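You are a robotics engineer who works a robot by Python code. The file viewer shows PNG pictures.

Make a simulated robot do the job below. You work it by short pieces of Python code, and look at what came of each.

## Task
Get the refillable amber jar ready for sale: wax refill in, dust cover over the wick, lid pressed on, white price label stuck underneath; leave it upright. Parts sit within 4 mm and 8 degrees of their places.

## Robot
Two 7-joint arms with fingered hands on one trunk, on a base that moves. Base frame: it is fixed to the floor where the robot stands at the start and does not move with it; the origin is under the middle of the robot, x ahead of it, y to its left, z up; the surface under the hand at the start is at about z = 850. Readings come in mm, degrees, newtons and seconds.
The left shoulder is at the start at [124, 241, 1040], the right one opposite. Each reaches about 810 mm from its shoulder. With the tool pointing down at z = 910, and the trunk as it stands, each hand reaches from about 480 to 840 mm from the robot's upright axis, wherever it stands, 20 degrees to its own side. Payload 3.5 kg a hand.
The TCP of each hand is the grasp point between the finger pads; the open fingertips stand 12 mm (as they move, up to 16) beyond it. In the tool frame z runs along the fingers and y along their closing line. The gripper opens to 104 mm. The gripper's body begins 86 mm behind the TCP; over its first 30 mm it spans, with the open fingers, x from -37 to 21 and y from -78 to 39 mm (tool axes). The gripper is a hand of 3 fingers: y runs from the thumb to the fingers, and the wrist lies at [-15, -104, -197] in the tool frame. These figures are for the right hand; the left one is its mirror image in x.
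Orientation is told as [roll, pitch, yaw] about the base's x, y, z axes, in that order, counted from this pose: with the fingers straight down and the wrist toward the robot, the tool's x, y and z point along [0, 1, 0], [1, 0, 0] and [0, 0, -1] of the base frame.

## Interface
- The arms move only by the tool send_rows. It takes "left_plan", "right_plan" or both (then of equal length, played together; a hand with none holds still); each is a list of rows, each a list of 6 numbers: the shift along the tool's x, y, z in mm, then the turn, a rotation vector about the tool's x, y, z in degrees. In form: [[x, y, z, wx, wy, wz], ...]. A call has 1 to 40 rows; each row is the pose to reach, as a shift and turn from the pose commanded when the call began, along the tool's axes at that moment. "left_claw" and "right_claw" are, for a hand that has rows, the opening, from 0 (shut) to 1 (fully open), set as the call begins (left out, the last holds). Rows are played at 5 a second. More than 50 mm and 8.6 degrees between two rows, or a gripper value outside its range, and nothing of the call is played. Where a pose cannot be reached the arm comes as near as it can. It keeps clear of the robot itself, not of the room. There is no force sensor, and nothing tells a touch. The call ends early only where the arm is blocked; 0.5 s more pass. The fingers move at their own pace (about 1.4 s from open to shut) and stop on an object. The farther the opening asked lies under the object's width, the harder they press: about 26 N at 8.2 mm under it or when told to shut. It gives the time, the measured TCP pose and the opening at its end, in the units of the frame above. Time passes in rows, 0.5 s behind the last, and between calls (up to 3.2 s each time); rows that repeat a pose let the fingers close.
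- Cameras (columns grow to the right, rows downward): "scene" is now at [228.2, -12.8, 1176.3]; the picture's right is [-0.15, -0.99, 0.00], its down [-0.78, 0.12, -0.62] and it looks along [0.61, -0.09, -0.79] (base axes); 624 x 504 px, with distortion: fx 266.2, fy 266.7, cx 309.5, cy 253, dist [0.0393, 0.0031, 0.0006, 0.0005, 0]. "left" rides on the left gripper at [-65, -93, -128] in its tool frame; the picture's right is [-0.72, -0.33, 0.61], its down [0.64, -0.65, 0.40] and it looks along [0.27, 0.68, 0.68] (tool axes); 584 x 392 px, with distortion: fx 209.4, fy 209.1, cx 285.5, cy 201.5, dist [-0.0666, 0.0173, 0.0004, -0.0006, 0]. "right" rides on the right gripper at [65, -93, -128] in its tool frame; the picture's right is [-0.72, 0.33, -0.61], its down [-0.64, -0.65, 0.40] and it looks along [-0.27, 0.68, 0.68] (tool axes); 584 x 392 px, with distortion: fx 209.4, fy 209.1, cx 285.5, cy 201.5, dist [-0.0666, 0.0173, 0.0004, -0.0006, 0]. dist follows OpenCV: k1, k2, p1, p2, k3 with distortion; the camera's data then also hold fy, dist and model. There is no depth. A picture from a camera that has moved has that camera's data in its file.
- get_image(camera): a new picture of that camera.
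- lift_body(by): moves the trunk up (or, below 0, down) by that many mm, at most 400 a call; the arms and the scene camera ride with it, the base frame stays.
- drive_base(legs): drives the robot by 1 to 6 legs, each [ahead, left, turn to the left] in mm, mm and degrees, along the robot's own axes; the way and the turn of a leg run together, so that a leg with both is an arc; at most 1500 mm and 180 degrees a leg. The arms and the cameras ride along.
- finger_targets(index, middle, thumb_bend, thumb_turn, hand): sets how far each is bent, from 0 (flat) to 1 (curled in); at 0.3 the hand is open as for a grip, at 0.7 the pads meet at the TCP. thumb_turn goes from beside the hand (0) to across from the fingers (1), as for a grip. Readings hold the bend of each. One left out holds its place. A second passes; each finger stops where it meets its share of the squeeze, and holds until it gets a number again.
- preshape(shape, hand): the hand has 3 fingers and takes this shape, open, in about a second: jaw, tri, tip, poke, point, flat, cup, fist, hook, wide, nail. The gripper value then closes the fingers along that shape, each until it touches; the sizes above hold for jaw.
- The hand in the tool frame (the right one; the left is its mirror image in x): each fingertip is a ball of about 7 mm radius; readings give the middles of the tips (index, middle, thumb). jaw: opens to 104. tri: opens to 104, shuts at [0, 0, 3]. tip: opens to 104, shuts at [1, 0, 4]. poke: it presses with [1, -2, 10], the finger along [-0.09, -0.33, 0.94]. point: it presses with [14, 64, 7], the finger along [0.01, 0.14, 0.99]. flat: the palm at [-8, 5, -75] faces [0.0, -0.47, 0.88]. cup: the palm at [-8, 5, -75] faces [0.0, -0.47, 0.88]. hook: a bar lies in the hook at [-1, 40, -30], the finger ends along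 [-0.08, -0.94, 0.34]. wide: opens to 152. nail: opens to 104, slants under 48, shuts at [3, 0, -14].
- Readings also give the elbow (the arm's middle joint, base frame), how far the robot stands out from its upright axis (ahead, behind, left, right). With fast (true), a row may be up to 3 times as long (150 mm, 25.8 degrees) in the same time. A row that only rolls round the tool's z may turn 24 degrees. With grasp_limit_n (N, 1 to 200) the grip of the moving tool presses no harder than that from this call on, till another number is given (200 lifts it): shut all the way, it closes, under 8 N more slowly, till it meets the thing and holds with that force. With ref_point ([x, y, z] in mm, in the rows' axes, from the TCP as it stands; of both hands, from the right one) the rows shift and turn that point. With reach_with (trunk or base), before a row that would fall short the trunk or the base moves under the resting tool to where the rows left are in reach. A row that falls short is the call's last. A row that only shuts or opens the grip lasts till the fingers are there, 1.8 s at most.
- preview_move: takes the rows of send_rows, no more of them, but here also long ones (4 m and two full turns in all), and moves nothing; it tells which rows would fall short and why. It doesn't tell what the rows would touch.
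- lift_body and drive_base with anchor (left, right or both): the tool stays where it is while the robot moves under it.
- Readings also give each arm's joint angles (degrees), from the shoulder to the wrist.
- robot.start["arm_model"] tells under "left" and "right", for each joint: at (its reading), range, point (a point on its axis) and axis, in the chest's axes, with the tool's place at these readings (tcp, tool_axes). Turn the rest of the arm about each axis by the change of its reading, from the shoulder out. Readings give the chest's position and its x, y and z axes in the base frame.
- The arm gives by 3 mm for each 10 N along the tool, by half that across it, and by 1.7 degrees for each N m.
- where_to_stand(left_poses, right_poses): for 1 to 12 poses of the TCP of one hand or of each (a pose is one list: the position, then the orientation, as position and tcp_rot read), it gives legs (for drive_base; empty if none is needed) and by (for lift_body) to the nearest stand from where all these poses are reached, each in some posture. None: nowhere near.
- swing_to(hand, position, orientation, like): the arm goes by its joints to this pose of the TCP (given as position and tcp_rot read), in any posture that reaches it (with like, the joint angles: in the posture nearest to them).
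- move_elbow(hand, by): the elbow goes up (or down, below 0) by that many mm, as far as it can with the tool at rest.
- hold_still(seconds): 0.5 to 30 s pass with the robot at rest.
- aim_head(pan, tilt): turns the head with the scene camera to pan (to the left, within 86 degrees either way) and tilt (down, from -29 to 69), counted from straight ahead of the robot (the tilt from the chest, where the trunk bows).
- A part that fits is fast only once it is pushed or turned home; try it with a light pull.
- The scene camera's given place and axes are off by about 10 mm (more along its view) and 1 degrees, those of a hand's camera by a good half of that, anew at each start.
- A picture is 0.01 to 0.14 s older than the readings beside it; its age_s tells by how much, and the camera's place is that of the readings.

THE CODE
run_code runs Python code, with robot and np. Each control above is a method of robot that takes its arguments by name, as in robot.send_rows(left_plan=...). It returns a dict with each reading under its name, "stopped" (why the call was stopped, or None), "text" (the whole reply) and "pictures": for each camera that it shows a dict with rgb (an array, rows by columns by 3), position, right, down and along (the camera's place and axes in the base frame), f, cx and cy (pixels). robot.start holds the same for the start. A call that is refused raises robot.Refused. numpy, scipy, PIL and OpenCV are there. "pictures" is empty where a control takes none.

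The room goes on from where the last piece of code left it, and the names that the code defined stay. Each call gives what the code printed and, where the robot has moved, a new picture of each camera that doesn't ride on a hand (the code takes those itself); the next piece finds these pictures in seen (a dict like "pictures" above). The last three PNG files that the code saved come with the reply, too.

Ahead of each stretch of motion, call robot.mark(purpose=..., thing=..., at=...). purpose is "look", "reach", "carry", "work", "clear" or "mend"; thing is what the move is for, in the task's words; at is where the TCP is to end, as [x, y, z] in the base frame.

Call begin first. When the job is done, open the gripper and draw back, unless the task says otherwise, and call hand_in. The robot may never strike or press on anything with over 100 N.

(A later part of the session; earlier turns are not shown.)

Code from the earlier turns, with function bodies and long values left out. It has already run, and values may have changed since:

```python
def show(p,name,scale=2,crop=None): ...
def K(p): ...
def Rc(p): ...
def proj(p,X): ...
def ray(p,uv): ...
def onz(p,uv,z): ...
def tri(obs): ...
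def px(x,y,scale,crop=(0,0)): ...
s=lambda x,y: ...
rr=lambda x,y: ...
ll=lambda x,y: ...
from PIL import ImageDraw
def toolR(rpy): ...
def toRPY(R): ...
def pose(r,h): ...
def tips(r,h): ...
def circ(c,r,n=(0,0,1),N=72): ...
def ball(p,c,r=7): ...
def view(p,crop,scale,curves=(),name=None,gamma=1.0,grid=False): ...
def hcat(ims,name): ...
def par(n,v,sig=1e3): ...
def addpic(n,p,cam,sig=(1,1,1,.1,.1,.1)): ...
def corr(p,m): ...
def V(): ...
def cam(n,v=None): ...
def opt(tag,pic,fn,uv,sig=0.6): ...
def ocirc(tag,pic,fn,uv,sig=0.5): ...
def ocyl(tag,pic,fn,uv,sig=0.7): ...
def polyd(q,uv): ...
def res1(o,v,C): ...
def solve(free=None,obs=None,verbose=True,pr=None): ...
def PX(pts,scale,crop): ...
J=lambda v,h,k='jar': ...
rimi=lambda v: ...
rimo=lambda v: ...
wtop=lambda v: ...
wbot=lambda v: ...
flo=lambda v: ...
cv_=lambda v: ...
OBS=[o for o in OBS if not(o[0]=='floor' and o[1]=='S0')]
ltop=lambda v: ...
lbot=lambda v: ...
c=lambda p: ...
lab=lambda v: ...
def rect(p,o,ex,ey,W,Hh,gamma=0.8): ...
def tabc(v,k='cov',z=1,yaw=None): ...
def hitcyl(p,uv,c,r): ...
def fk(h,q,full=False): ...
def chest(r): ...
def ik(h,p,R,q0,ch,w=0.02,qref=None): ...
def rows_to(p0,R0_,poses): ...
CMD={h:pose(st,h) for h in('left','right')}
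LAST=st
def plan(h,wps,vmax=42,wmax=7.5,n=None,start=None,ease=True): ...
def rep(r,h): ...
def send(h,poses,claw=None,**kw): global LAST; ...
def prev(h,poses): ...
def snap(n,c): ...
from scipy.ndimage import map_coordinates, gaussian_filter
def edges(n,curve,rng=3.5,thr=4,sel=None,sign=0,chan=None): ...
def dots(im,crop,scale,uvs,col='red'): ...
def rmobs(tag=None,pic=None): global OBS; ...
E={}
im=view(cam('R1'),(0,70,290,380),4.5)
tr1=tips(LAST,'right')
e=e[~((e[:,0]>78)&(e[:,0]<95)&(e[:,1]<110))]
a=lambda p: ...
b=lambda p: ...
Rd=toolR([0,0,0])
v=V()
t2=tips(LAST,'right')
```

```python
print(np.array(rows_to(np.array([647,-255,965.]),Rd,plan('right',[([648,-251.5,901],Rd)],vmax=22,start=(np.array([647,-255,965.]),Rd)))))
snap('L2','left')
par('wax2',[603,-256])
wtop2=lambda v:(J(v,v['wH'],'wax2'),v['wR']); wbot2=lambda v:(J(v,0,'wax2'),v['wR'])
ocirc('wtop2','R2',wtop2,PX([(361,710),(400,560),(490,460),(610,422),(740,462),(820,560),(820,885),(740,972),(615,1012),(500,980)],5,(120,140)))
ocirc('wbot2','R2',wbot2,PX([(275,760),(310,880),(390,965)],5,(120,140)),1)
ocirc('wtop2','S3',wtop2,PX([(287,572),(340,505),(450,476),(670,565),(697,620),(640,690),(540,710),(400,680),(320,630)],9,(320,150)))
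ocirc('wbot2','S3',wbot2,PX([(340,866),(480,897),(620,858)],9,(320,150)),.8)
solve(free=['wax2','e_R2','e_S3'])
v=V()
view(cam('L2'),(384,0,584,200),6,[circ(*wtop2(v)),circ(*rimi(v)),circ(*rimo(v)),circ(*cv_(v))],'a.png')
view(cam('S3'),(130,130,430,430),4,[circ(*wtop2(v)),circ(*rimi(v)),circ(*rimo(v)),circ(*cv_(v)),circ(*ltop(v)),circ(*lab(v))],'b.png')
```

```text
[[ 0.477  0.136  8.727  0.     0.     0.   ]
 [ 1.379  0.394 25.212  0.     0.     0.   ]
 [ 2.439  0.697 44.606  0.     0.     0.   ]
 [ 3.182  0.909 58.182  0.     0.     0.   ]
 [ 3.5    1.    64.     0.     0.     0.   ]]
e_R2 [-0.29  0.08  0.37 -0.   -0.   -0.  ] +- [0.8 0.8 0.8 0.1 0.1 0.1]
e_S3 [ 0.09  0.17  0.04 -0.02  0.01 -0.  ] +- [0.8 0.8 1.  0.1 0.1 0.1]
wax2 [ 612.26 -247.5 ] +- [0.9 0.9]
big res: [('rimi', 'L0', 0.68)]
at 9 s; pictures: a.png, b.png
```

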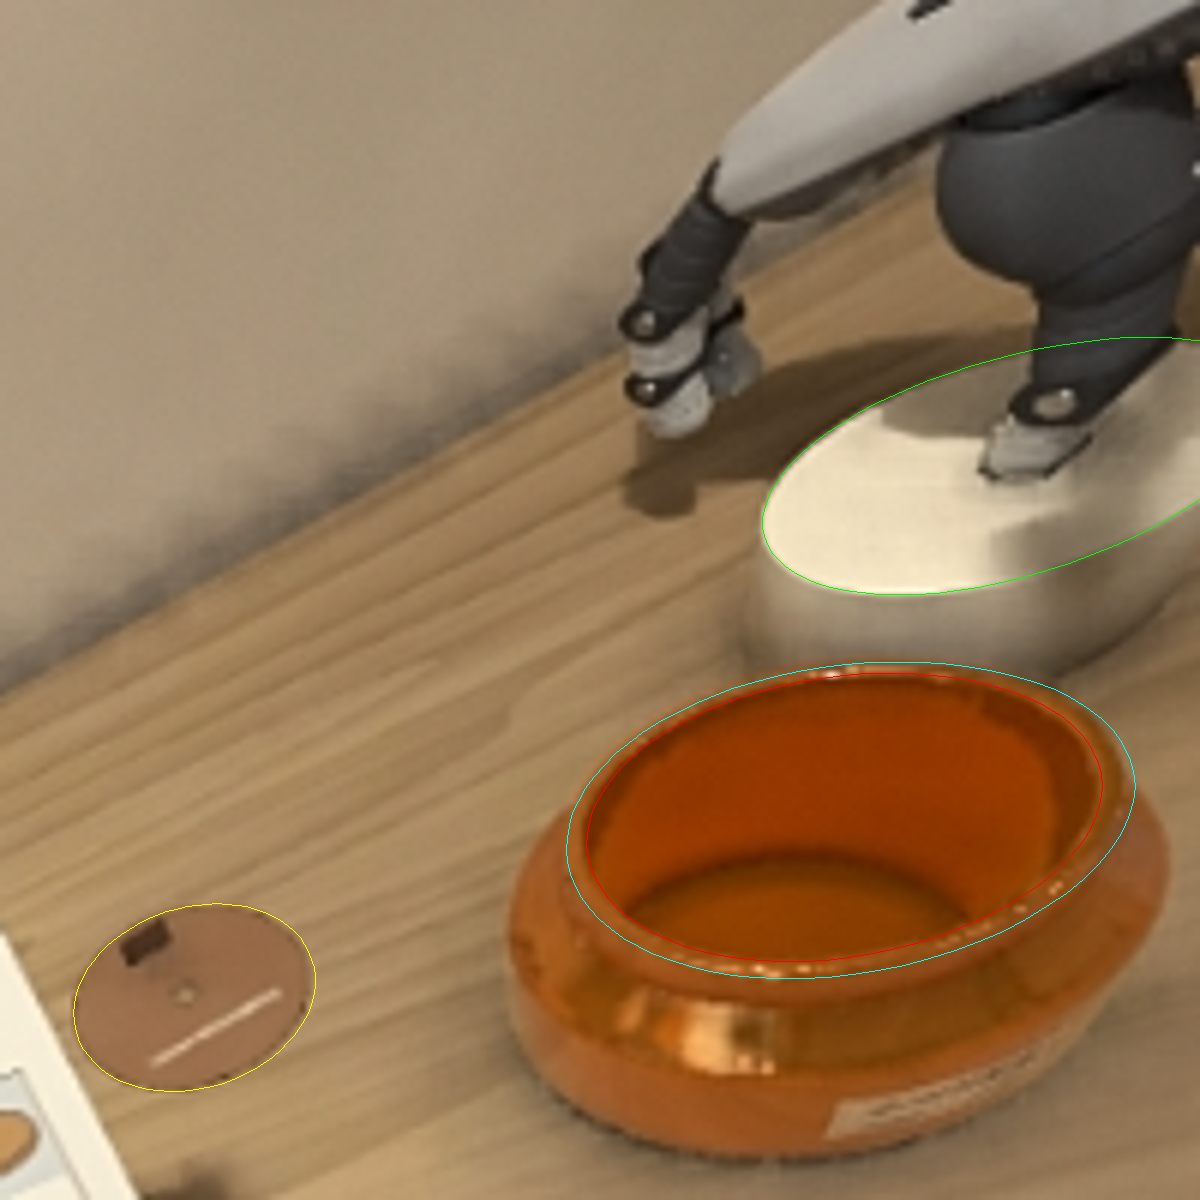

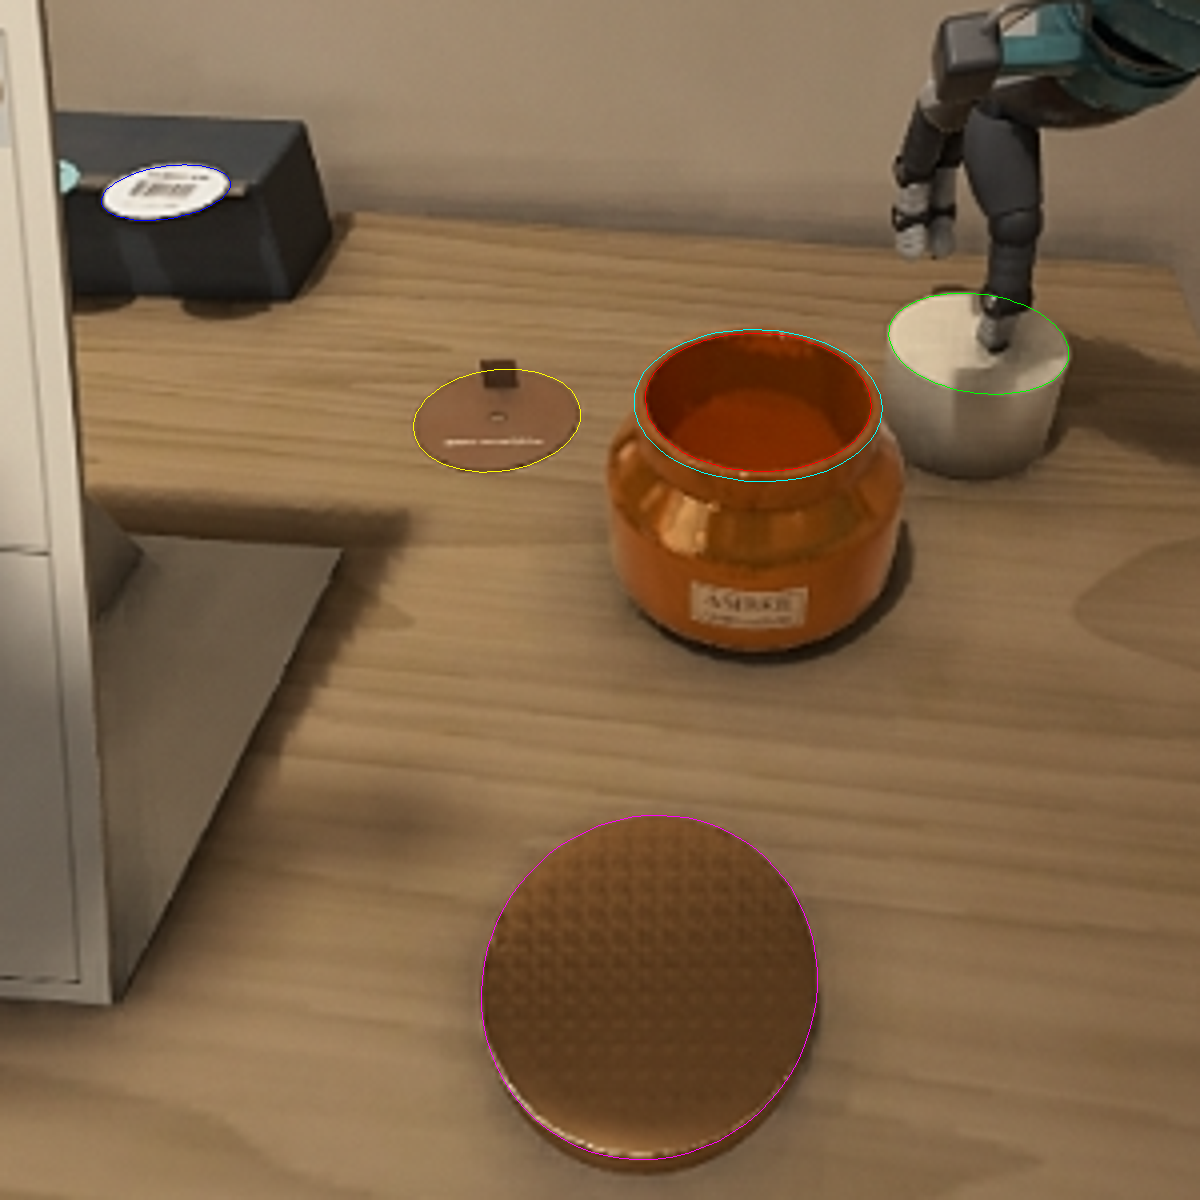

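```python
robot.mark(purpose="mend",thing="wax refill",at=[613,-245,901])
r=send('right',[(np.array([648,-251.5,916.]),Rd),(np.array([648,-251.5,934.]),Rd)])
r=send('right',plan('right',[([613,-245,938],Rd)],n=3),claw=1.0)
snap('R3','right');snap('S4','scene')
v=V();t3=tips(LAST,'right');print(t3.round(1))
view(cam('R3'),(120,140,400,360),5,[circ(*wtop2(v)),circ(*wbot2(v))]+[ball(cam('R3'),t) for t in t3],'a.png')
view(cam('S4'),(320,150,420,260),9,[circ(*wtop2(v)),circ(*wbot2(v))]+[ball(cam('S4'),t) for t in t3],'b.png')
```

```text
t 9.7 stopped None chest [104.0, 1.5, 1046.6] [3.5, -2.0, -0.1]
right pos [ 647.6 -250.8  932.8] rpy [-0.1, 0.0, -0.1] err [-0.4  0.7 -1.2] [-0.1  0.  -0.1] w 72.6 tips [[5.1, 42.0, 4.0], [-10.6, 41.7, 4.0], [1.3, -43.8, 3.4]] bend [0.43, 0.43, 0.41, 0.99] q [113.0, 49.0, -81.5, 96.3, 68.3, -77.5, 48.2] elbow [340.4, -446.6, 1068.4]
t 10.7 stopped None chest [103.9, 1.5, 1046.7] [3.5, -2.0, -0.1]
right pos [ 612.7 -244.7  938.7] rpy [0.0, -0.1, 0.0] err [-0.3  0.3  0.7] [ 0.  -0.1  0. ] w 98.4 tips [[5.7, 57.1, 3.5], [-10.8, 58.6, 4.2], [0.9, -60.3, 2.3]] bend [0.31, 0.3, 0.33, 0.97] q [113.4, 52.4, -80.4, 105.6, 68.2, -80.8, 53.3] elbow [329.8, -463.2, 1070.7]
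[[ 669.8 -239.   935.3]
 [ 671.3 -255.5  934.6]
 [ 552.4 -243.8  936.3]]
at 11 s; pictures: scene, a.png, b.png
```

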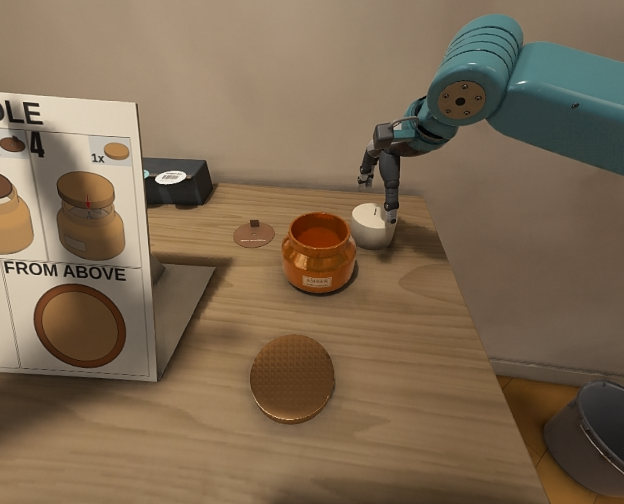

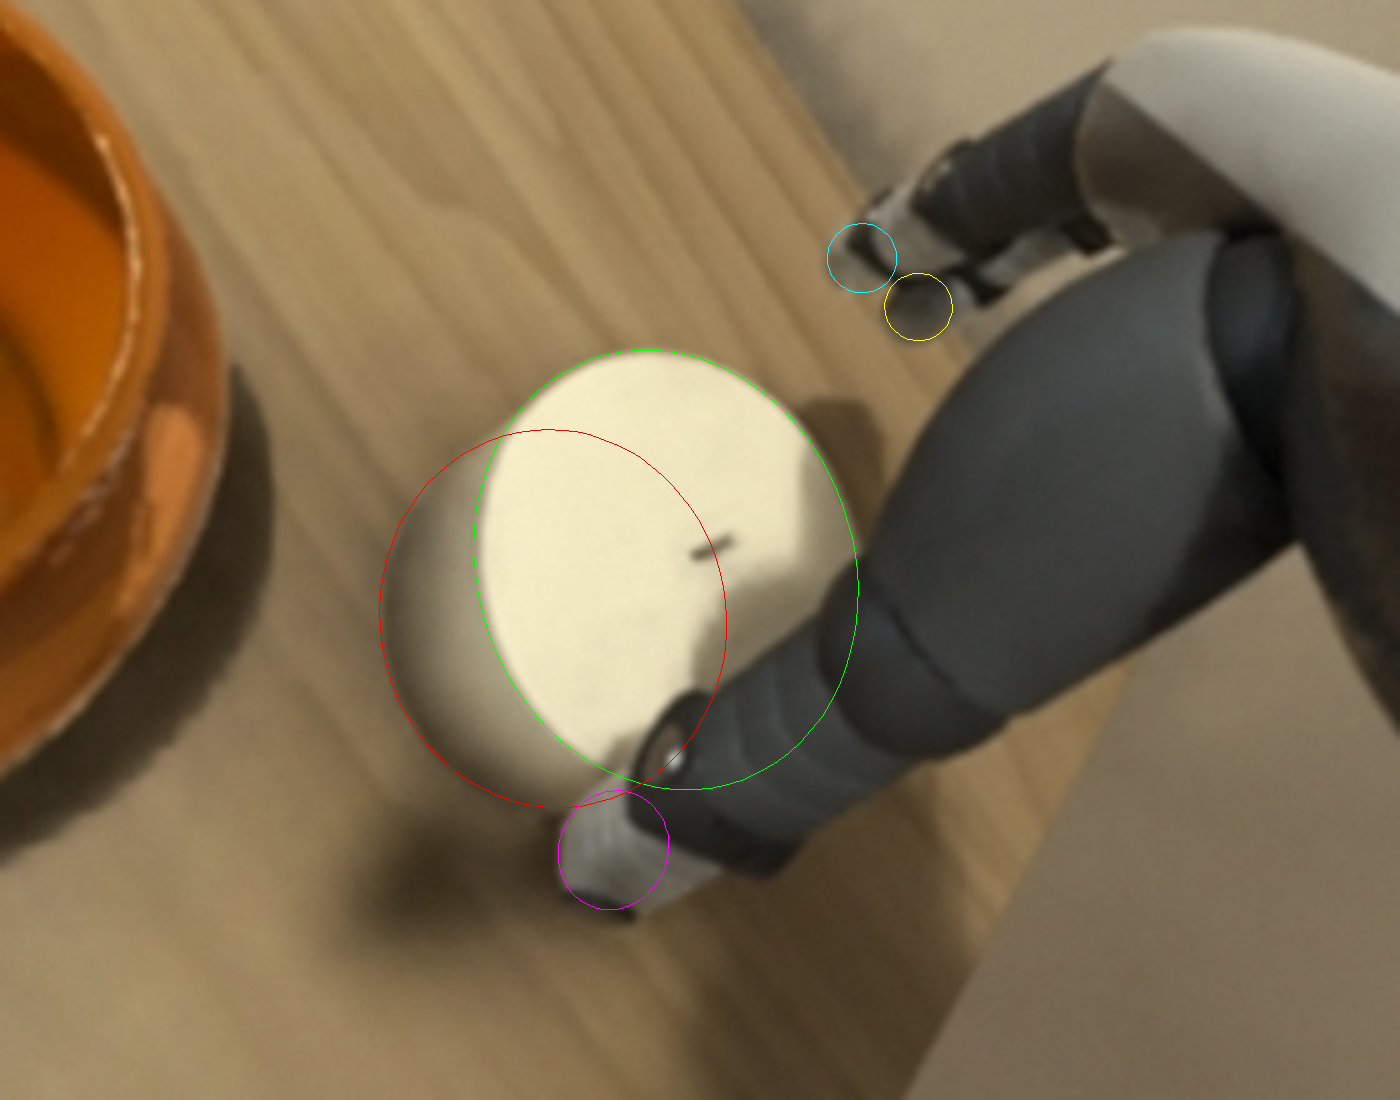

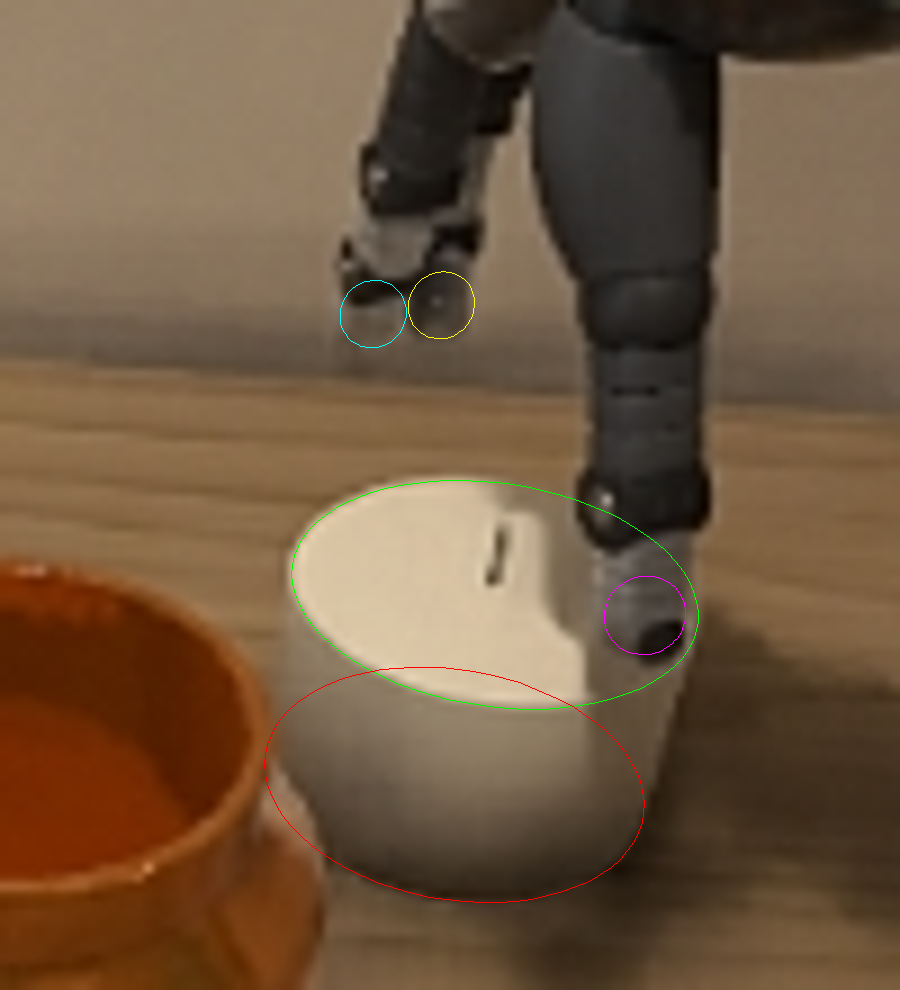

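```python
robot.mark(purpose="reach",thing="wax refill",at=[613,-245.5,898])
r=send('right',plan('right',[([613,-245.5,898],Rd)],vmax=20))
snap('R4','right');v=V()
e=edges('R4',circ(*wtop2(v),N=40),5,5,lambda q:q[0]<270,-1)
d=polyd(proj(cam('R4'),circ(*wtop2(v))),e);print(len(e),d.round(1))
if np.linalg.norm(pose(r,'right')[0]-CMD['right'][0])<2.5 and len(e)>8 and np.median(abs(d))<2:
    r=send('right',[CMD['right']],claw=0.68)
snap('R5','right');snap('S5','scene')
t3=tips(LAST,'right');print(t3.round(1))
view(cam('R5'),(120,140,400,360),5,[circ(*wtop2(v)),circ(*wbot2(v))]+[ball(cam('R5'),t) for t in t3],'a.png')
view(cam('S5'),(320,150,420,260),9,[circ(*wtop2(v)),circ(*wbot2(v))]+[ball(cam('S5'),t) for t in t3],'b.png')
```

```text
t 11.9 stopped None chest [105.7, 0.4, 1043.7] [3.5, -2.0, -0.1]
right pos [ 613.2 -245.3  897.9] rpy [0.0, 0.0, 0.0] err [ 0.2  0.2 -0.1] [0. 0. 0.] w 98.4 tips [[5.7, 57.1, 3.5], [-10.8, 58.6, 4.2], [0.9, -60.3, 2.3]] bend [0.31, 0.3, 0.33, 0.97] q [111.1, 53.9, -84.1, 107.7, 64.9, -76.3, 55.9] elbow [324.4, -467.6, 1053.9]
14 [ 0.1 -0.2 -0.4 -0.5 -0.5 -0.6 -0.5 -0.4 -0.4 -3.2  0.1  0.1  0.   0. ]
t 13.2 stopped None chest [105.8, 0.4, 1043.7] [3.5, -2.0, -0.1]
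right pos [ 613.3 -245.1  897.7] rpy [0.0, 0.0, 0.0] err [ 0.3  0.4 -0.3] [0. 0. 0.] w 78.3 tips [[5.7, 45.1, 3.2], [-11.2, 46.8, 4.5], [0.4, -44.5, 3.6]] bend [0.4, 0.4, 0.42, 0.99] q [111.1, 53.8, -84.1, 107.6, 64.9, -76.3, 55.8] elbow [324.4, -467.6, 1053.9]
[[ 658.4 -239.4  894.5]
 [ 660.1 -256.3  893.2]
 [ 568.8 -244.7  894.1]]
at 13 s; pictures: scene, a.png, b.png
```

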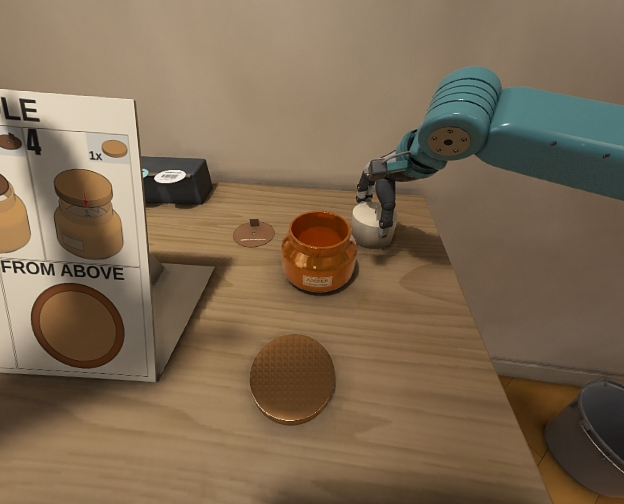

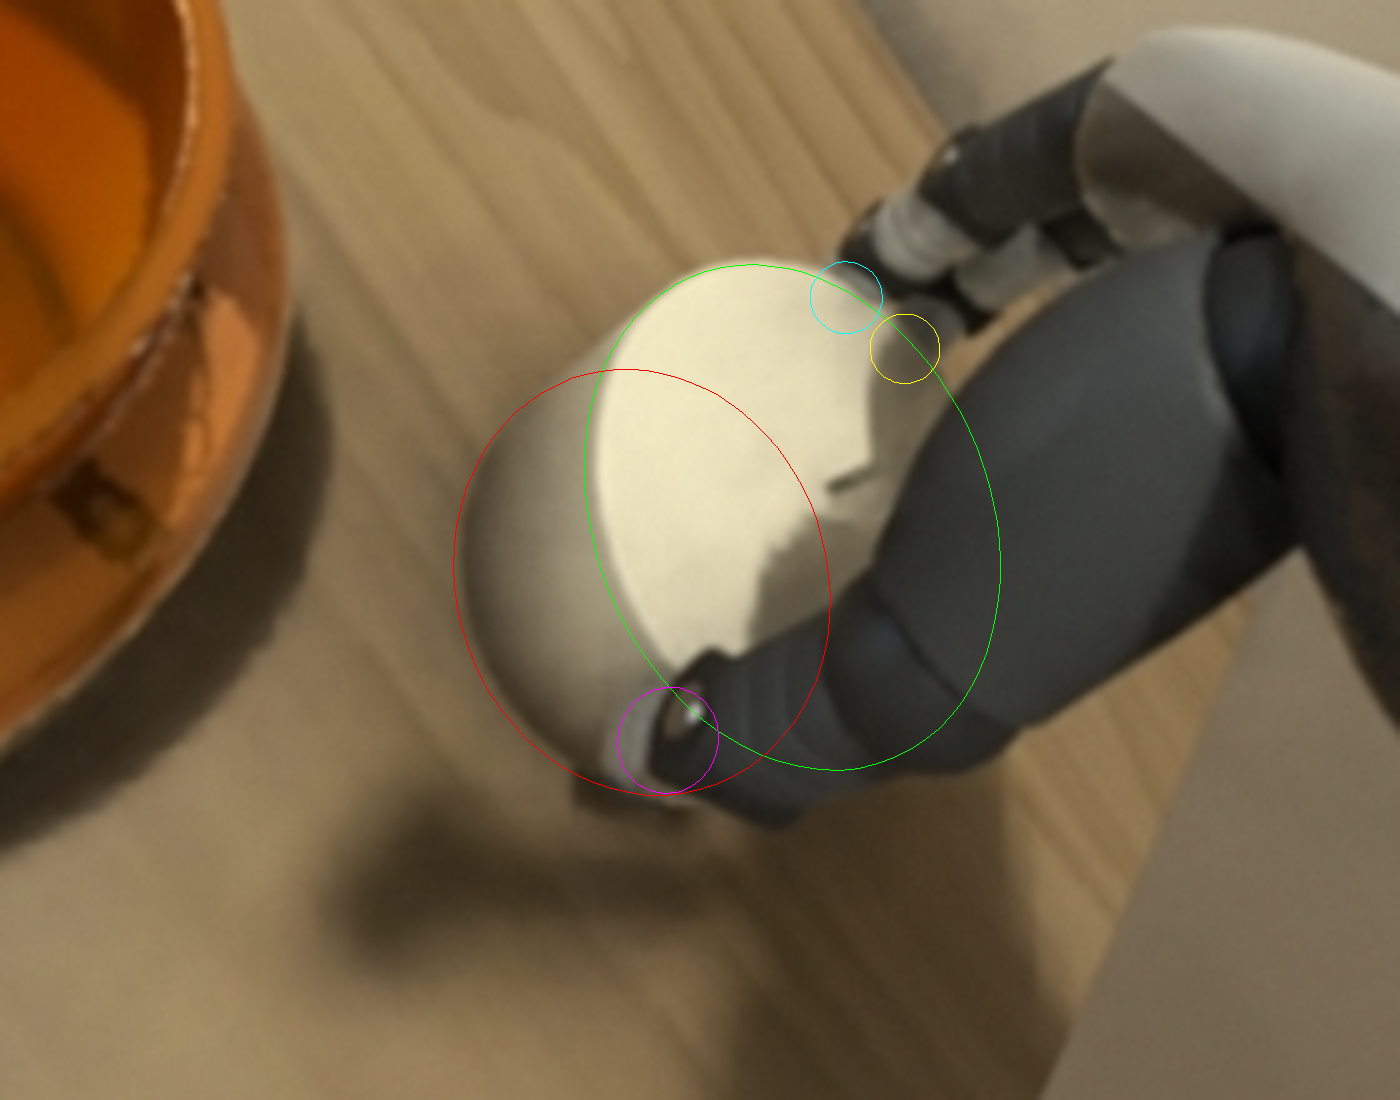

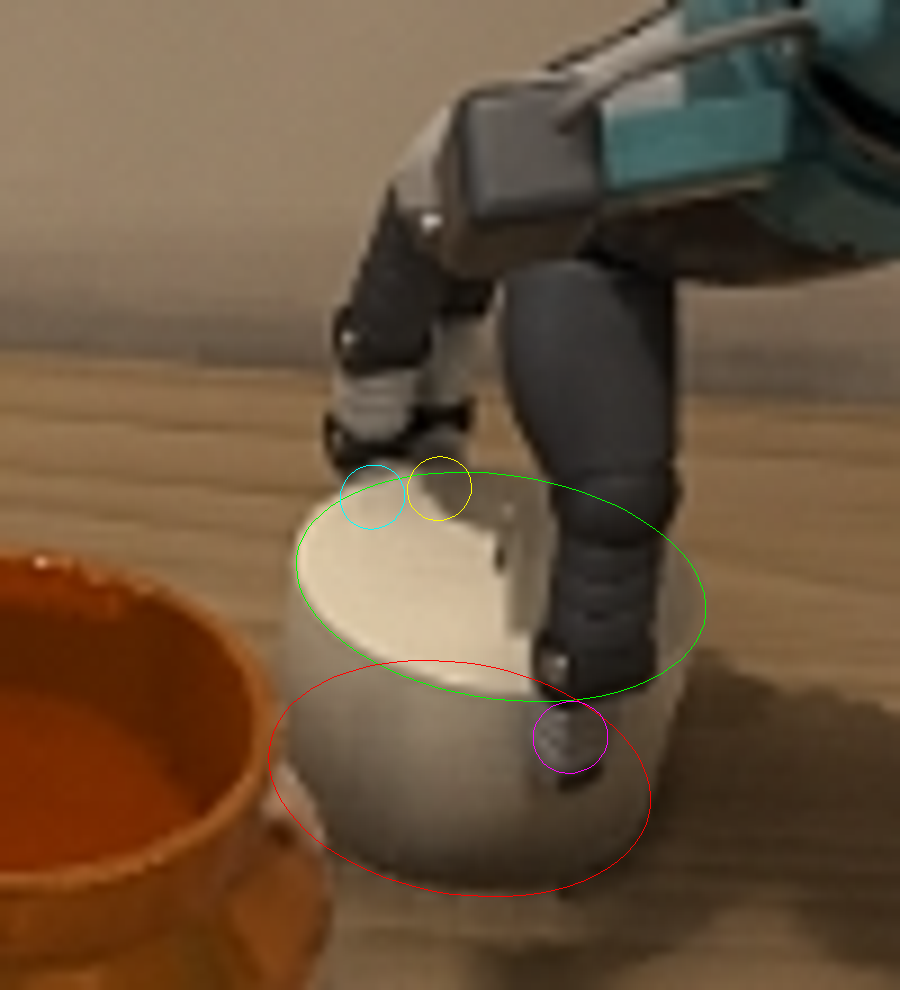

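```python
robot.mark(purpose="carry",thing="wax refill",at=[545,-118,951])
pl=plan('right',[([613,-245,945],Rd),([604,-228,1000],Rd),([565,-155,1012],Rd),([545,-118,996],Rd)],vmax=30)
print(np.array([p for p,_ in pl]).round(0))
r=send('right',pl)
snap('R6','right');snap('S6','scene');snap('L6','left')
v=V();p6=pose(r,'right')[0]
wc=p6+[0.7,-2.4,4]
cur=[circ(wc,v['wR']),circ(wc-[0,0,v['wH']],v['wR']),circ(*rimi(v)),circ(*rimo(v))]
view(cam('R6'),(130,160,350,350),6.5,cur,'a.png')
view(cam('S6'),(270,130,375,300),8,cur,'b.png')
view(cam('L6'),(454,30,584,200),7,cur,'c.png')
```

```text
[[ 613. -245.  911.]
 [ 613. -245.  935.]
 [ 612. -243.  965.]
 [ 607. -233.  994.]
 [ 599. -219. 1004.]
 [ 586. -194. 1009.]
 [ 571. -165. 1012.]
 [ 557. -141. 1009.]
 [ 549. -125. 1000.]
 [ 545. -118.  996.]]
t 15.7 stopped None chest [103.1, 0.1, 1050.2] [3.5, -2.0, -0.1]
right pos [ 545.5 -117.   997.9] rpy [-0.1, 0.0, 0.0] err [0.5 1.  1.9] [-0.1  0.   0. ] w 77.4 tips [[6.4, 45.3, 4.4], [-11.3, 46.1, 4.1], [0.4, -44.5, 3.6]] bend [0.4, 0.4, 0.42, 0.99] q [121.7, 35.5, -78.1, 112.9, 73.2, -95.7, 74.6] elbow [373.3, -391.9, 1119.0]
at 16 s; pictures: scene, a.png, b.png, c.png
```

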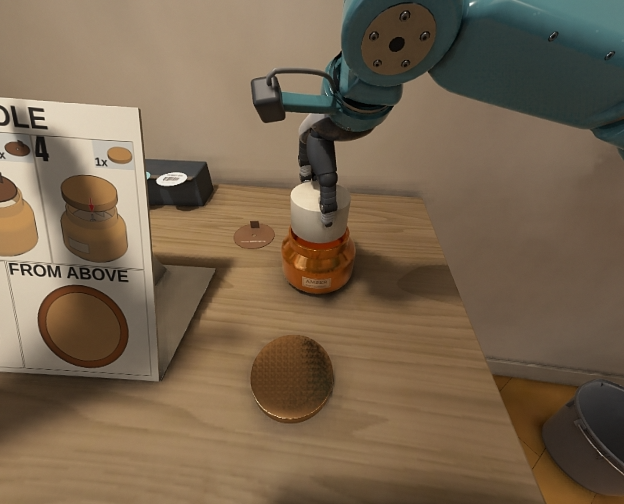

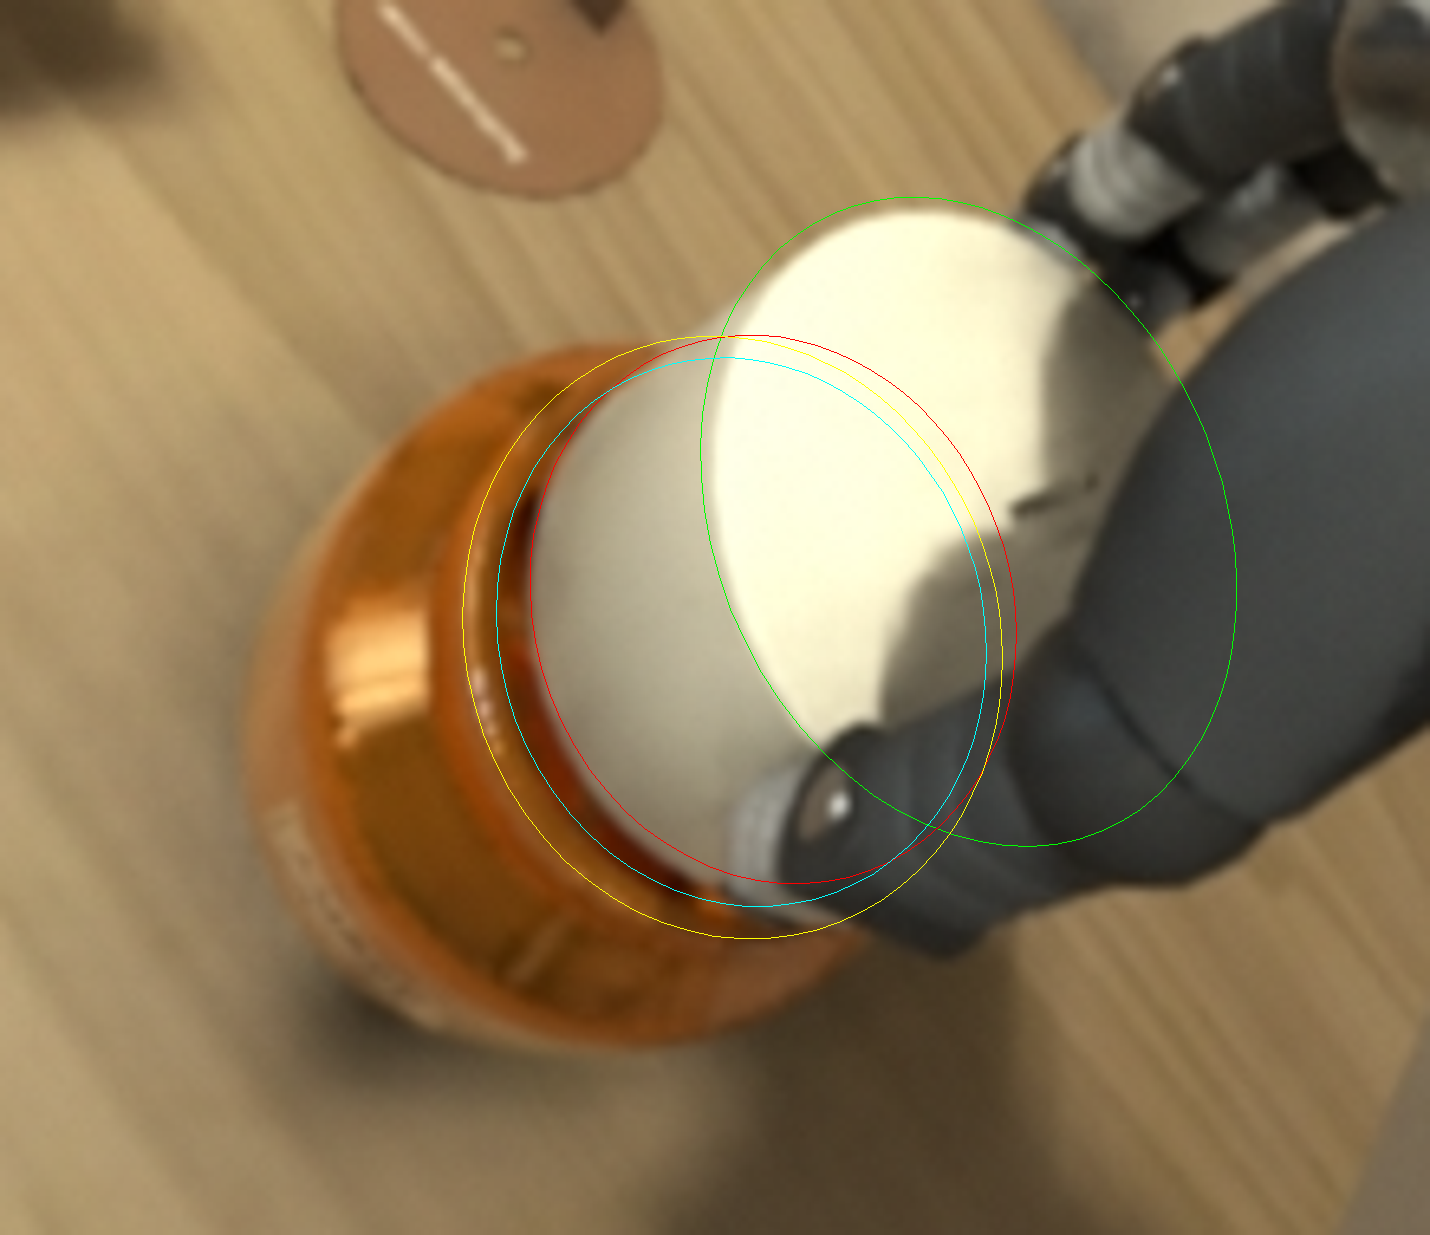

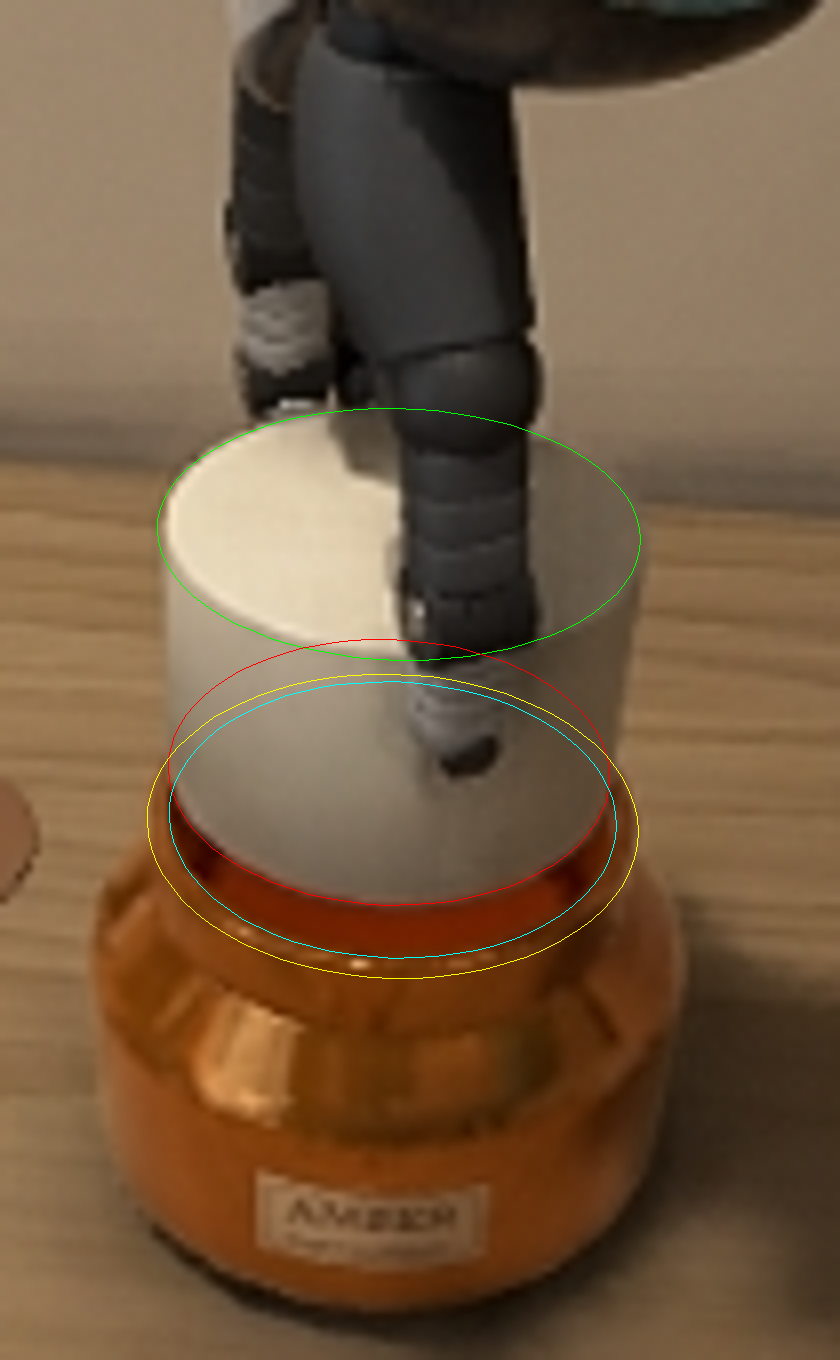

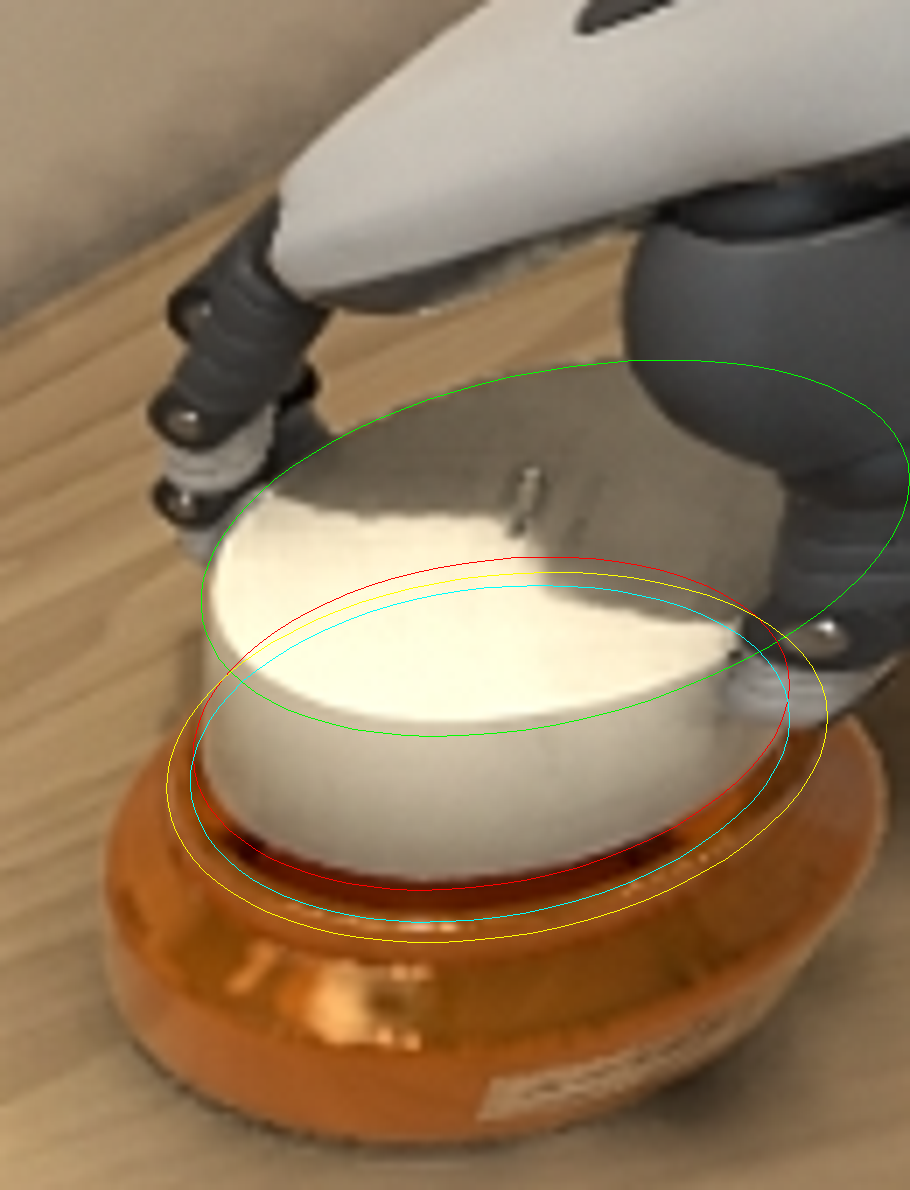

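```python
par('w6',wc-[0,0,v['wH']]);par('w6t',[0,0],3);par('wRs',42,1)
nn=lambda t:np.r_[np.radians(t),1]/np.linalg.norm(np.r_[np.radians(t),1])
w6t=lambda v:(v['w6']+nn(v['w6t'])*v['wH'],v['wR']-0.4,nn(v['w6t']));w6b=lambda v:(v['w6'],v['wR'],nn(v['w6t']));w6y=lambda v:(v['w6']+[0,0,0],v['wRs'],nn(v['w6t']))
v=V()
E={}
E['w6t','R6']=edges('R6',circ(*w6t(v),N=48),3.5,4,lambda q:q[0]<283 and q[1]<272,-1,[0,0,1])
E['w6b','R6']=edges('R6',circ(*w6b(v),N=48),3,4,lambda q:q[0]<236 and q[1]>213,-1,[0,0,1])
E['w6b','S6']=edges('S6',circ(*w6b(v),N=48),2.5,4,lambda q:q[1]>231,-1,[0,0,1])
E['w6t','S6']=edges('S6',circ(*w6t(v),N=48),2.5,4,lambda q:q[0]<317 and q[1]>184,-1,[0,0,1])
E['w6b','L6']=edges('L6',circ(*w6b(v),N=48),2.5,4,lambda q:q[1]>140 and q[0]<556,-1,[0,0,1])
E['w6t','L6']=edges('L6',circ(*w6t(v),N=48),3.5,4,lambda q:q[1]>103 and q[0]<550,-1,[0,0,1])
E['rimi','R6']=edges('R6',circ(*rimi(v),N=48),2.2,2,lambda q:q[0]<236 and q[1]>235,1,[1,1,0])
E['rimi','S6']=edges('S6',circ(*rimi(v),N=48),2,2,lambda q:q[1]>234,1,[1,1,0])
E['rimi','L6']=edges('L6',circ(*rimi(v),N=48),2,2,lambda q:q[1]>148,1,[1,1,0])
E['cov','R6']=edges('R6',circ(*cv_(v),N=24),3,3,lambda q:not(q[0]>212 and q[1]<165),1,[0,1,0])
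E['cov','S6']=edges('S6',circ(*cv_(v),N=24),2,3,lambda q:q[1]>226,1,[0,1,0])
E['cov','L6']=edges('L6',circ(*cv_(v),N=24),2,3,None,1,[0,1,0])
fn={'w6t':w6t,'w6b':w6b,'rimi':rimi,'cov':cv_}
for (k,n),e in E.items():
    if len(e): ocirc(k,n,fn[k],e,.5)
b=lambda p:PX(p,8,(270,130));a=lambda p:PX(p,6.5,(130,160));c=lambda p:PX(p,7,(454,30))
ocyl('w6y','S6',w6y,b([(161,560),(165,650),(168,740),(641,590),(630,680),(620,750)]),.5)
opt('wick','R6',lambda v:v['w6']+nn(v['w6t'])*v['wH'],a([(1012,513)]));opt('wick','L6',lambda v:v['w6']+nn(v['w6t'])*v['wH'],c([(516,535)]))
ocyl('body','S6',lambda v:(J(v,30),v['jRb']),b([(90,970),(102,1100),(686,980),(668,1110)]))
solve(free=['w6','w6t','wRs','e_R6','e_S6','e_L6','jar','jRi','jH','m_right','m_left','m_scene'],pr=['w6','w6t','wRs','e_R6','e_S6','e_L6','jar','jRi','jH'])
v=V();ims=[]
for n,cr,sc in(('R6',(185,175,315,315),5),('S6',(280,170,360,260),7),('L6',(470,70,584,175),5)):
    im=view(cam(n),cr,sc,[circ(*w6t(v)),circ(*w6b(v)),circ(*rimi(v))])
    for (k,m),e in E.items():
        if m==n: dots(im,cr[:2],sc,e,'blue')
    ims.append(im)
hcat(ims,'a.png');print(v['w6'][:2]-v['jar'],v['w6'][2]-v['zt']-v['jH'])
```

```text
jar [ 545.68 -120.45] +- [0.2 0.2]
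jH [89.12] +- [0.3]
jRi [42.83] +- [0.1]
e_R6 [-0.1  -0.79  0.63  0.02  0.12 -0.  ] +- [0.4 0.4 0.5 0.1 0.1 0.1]
e_S6 [-0.14 -0.44  0.36 -0.05  0.05 -0.03] +- [0.6 0.6 0.8 0.1 0.1 0.1]
e_L6 [-0.16  0.7  -0.31 -0.06 -0.03  0.06] +- [0.8 0.7 0.7 0.1 0.1 0.1]
w6 [ 545.06 -119.58  952.17] +- [0.3 0.2 0.5]
w6t [ 0.34 -0.95] +- [0.2 0.2]
wRs [41.82] +- [0.3]
big res: [('rimi', 'L0', 0.68), ('rimi', 'L6', 0.77)]
[-0.61531642  0.8775626 ] 12.039600529403344
at 16 s; pictures: a.png
```

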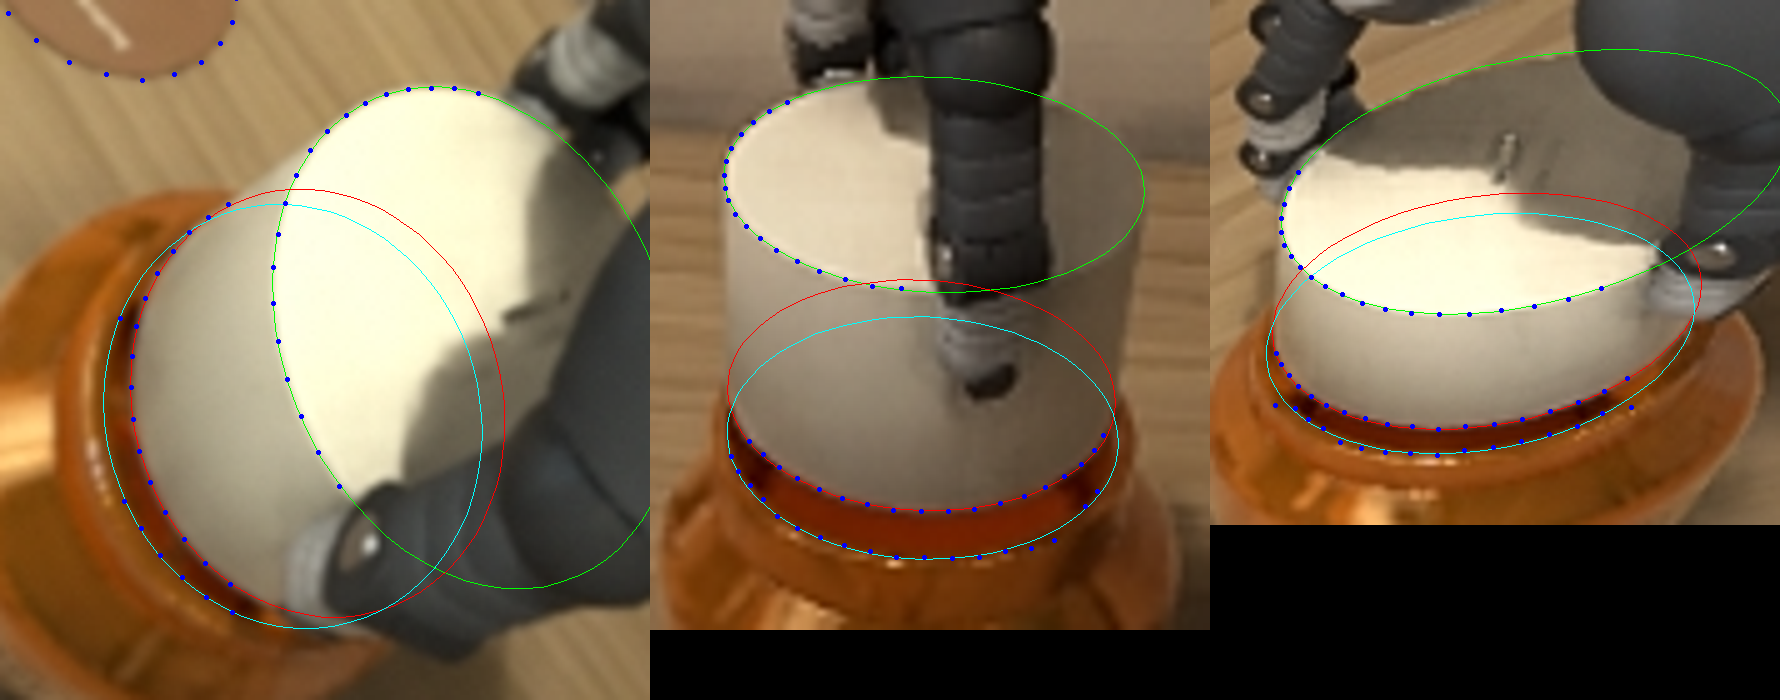

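```python
r=send('right',[(np.array([545.5,-118.6,z]),Rd) for z in(991,986,981,976,972)])
if abs(pose(r,'right')[0][2]-972)<3:
    r=send('right',[(np.array([545.5,-118.2,z]),Rd) for z in(965,958,953)])
snap('R7','right');snap('S7','scene');snap('L7','left')
v=V();cur=[circ(*rimi(v)),circ(*rimo(v))]
hcat([view(cam('R7'),(130,160,350,350),4,cur),view(cam('S7'),(270,150,375,300),5,cur)],'a.png')
```

```text
t 17.0 stopped None chest [103.0, 0.1, 1050.2] [3.5, -2.0, -0.1]
right pos [ 544.1 -116.4  973.1] rpy [0.0, 0.0, 0.0] err [-1.4  2.2  1.1] [0. 0. 0.] w 77.2 tips [[6.4, 45.3, 4.4], [-11.3, 46.1, 4.1], [0.4, -44.5, 3.6]] bend [0.4, 0.4, 0.42, 0.99] q [118.8, 36.5, -79.4, 115.3, 70.3, -94.2, 76.3] elbow [370.9, -395.5, 1106.8]
t 17.9 stopped None chest [103.1, -0.0, 1050.2] [3.5, -2.0, -0.1]
right pos [ 545.8 -117.7  953.4] rpy [0.0, 0.1, 0.0] err [0.3 0.5 0.4] [0.  0.1 0. ] w 77.2 tips [[6.4, 45.3, 4.4], [-11.3, 46.1, 4.1], [0.4, -44.5, 3.6]] bend [0.4, 0.4, 0.42, 0.99] q [116.7, 37.0, -80.6, 116.8, 67.9, -93.1, 77.5] elbow [376.0, -398.8, 1096.8]
at 18 s; pictures: scene, a.png
```

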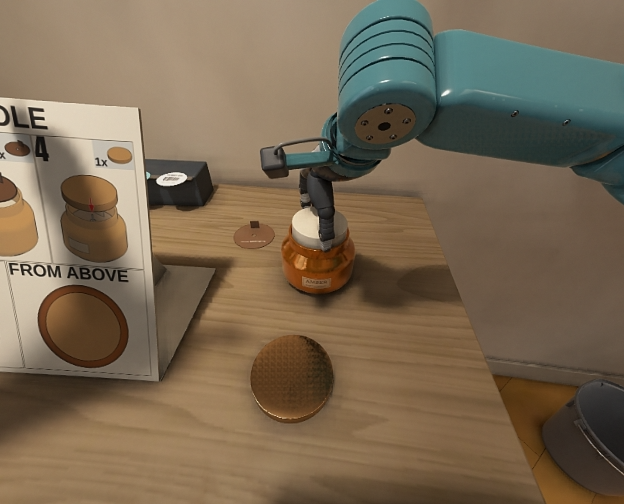

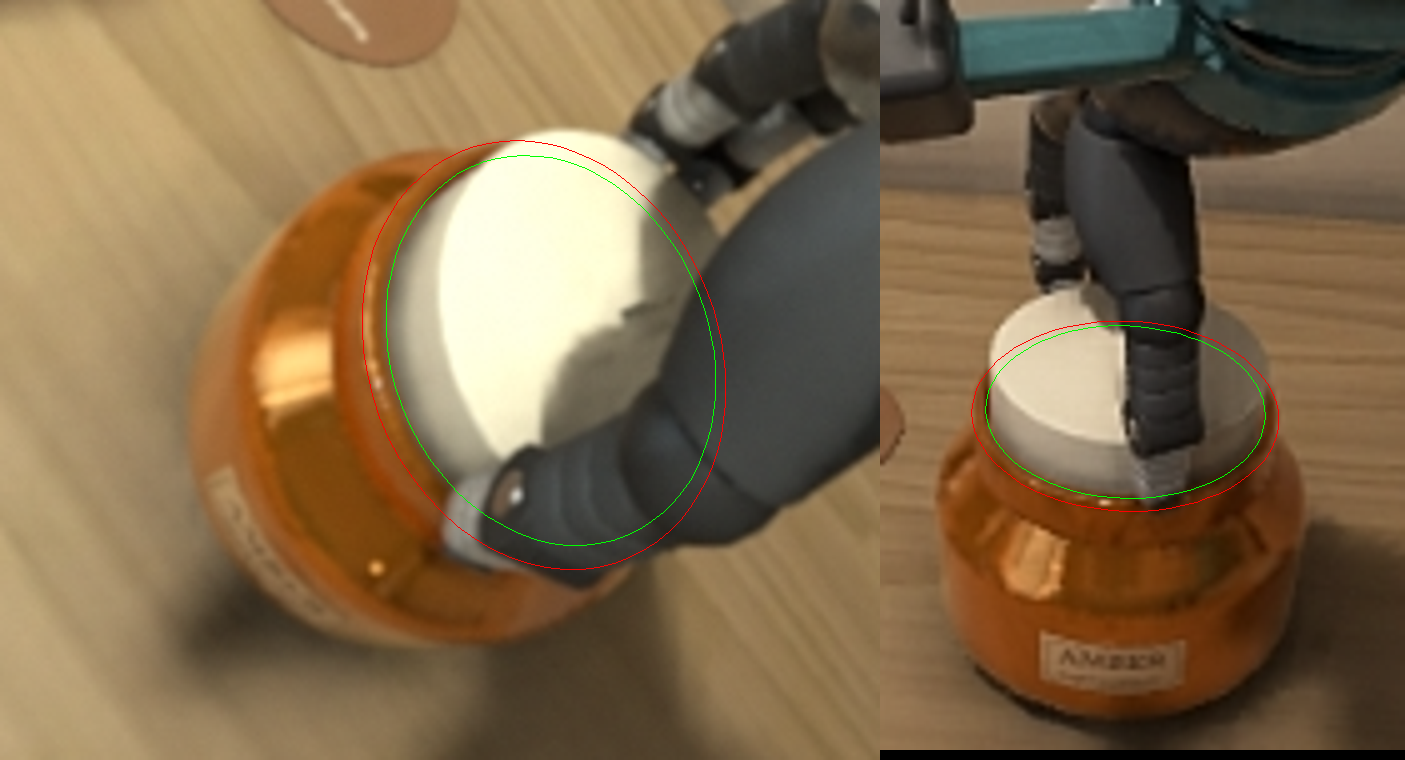

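```python
robot.mark(purpose="clear",thing="wax refill",at=[590,-90,1000])
r=send('right',[CMD['right']],claw=0.88)
snap('R8','right');snap('S8','scene')
v=V();cur=[circ(*rimi(v)),circ(*rimo(v)),circ(J(v,62),v['wR'])]
hcat([view(cam('R8'),(130,160,350,350),4,cur),view(cam('S8'),(270,150,375,300),5,cur)],'a.png')
```

```text
t 19.4 stopped None chest [102.8, 0.1, 1050.3] [3.5, -2.0, -0.1]
right pos [ 545.3 -117.5  953.9] rpy [0.0, 0.0, 0.0] err [-0.2  0.7  0.9] [0. 0. 0.] w 90.5 tips [[6.2, 51.5, 3.5], [-11.4, 52.3, 4.9], [0.3, -53.5, 2.9]] bend [0.35, 0.35, 0.35, 0.98] q [116.7, 36.9, -80.6, 116.9, 67.8, -93.1, 77.5] elbow [376.0, -398.8, 1096.8]
at 19 s; pictures: scene, a.png
```

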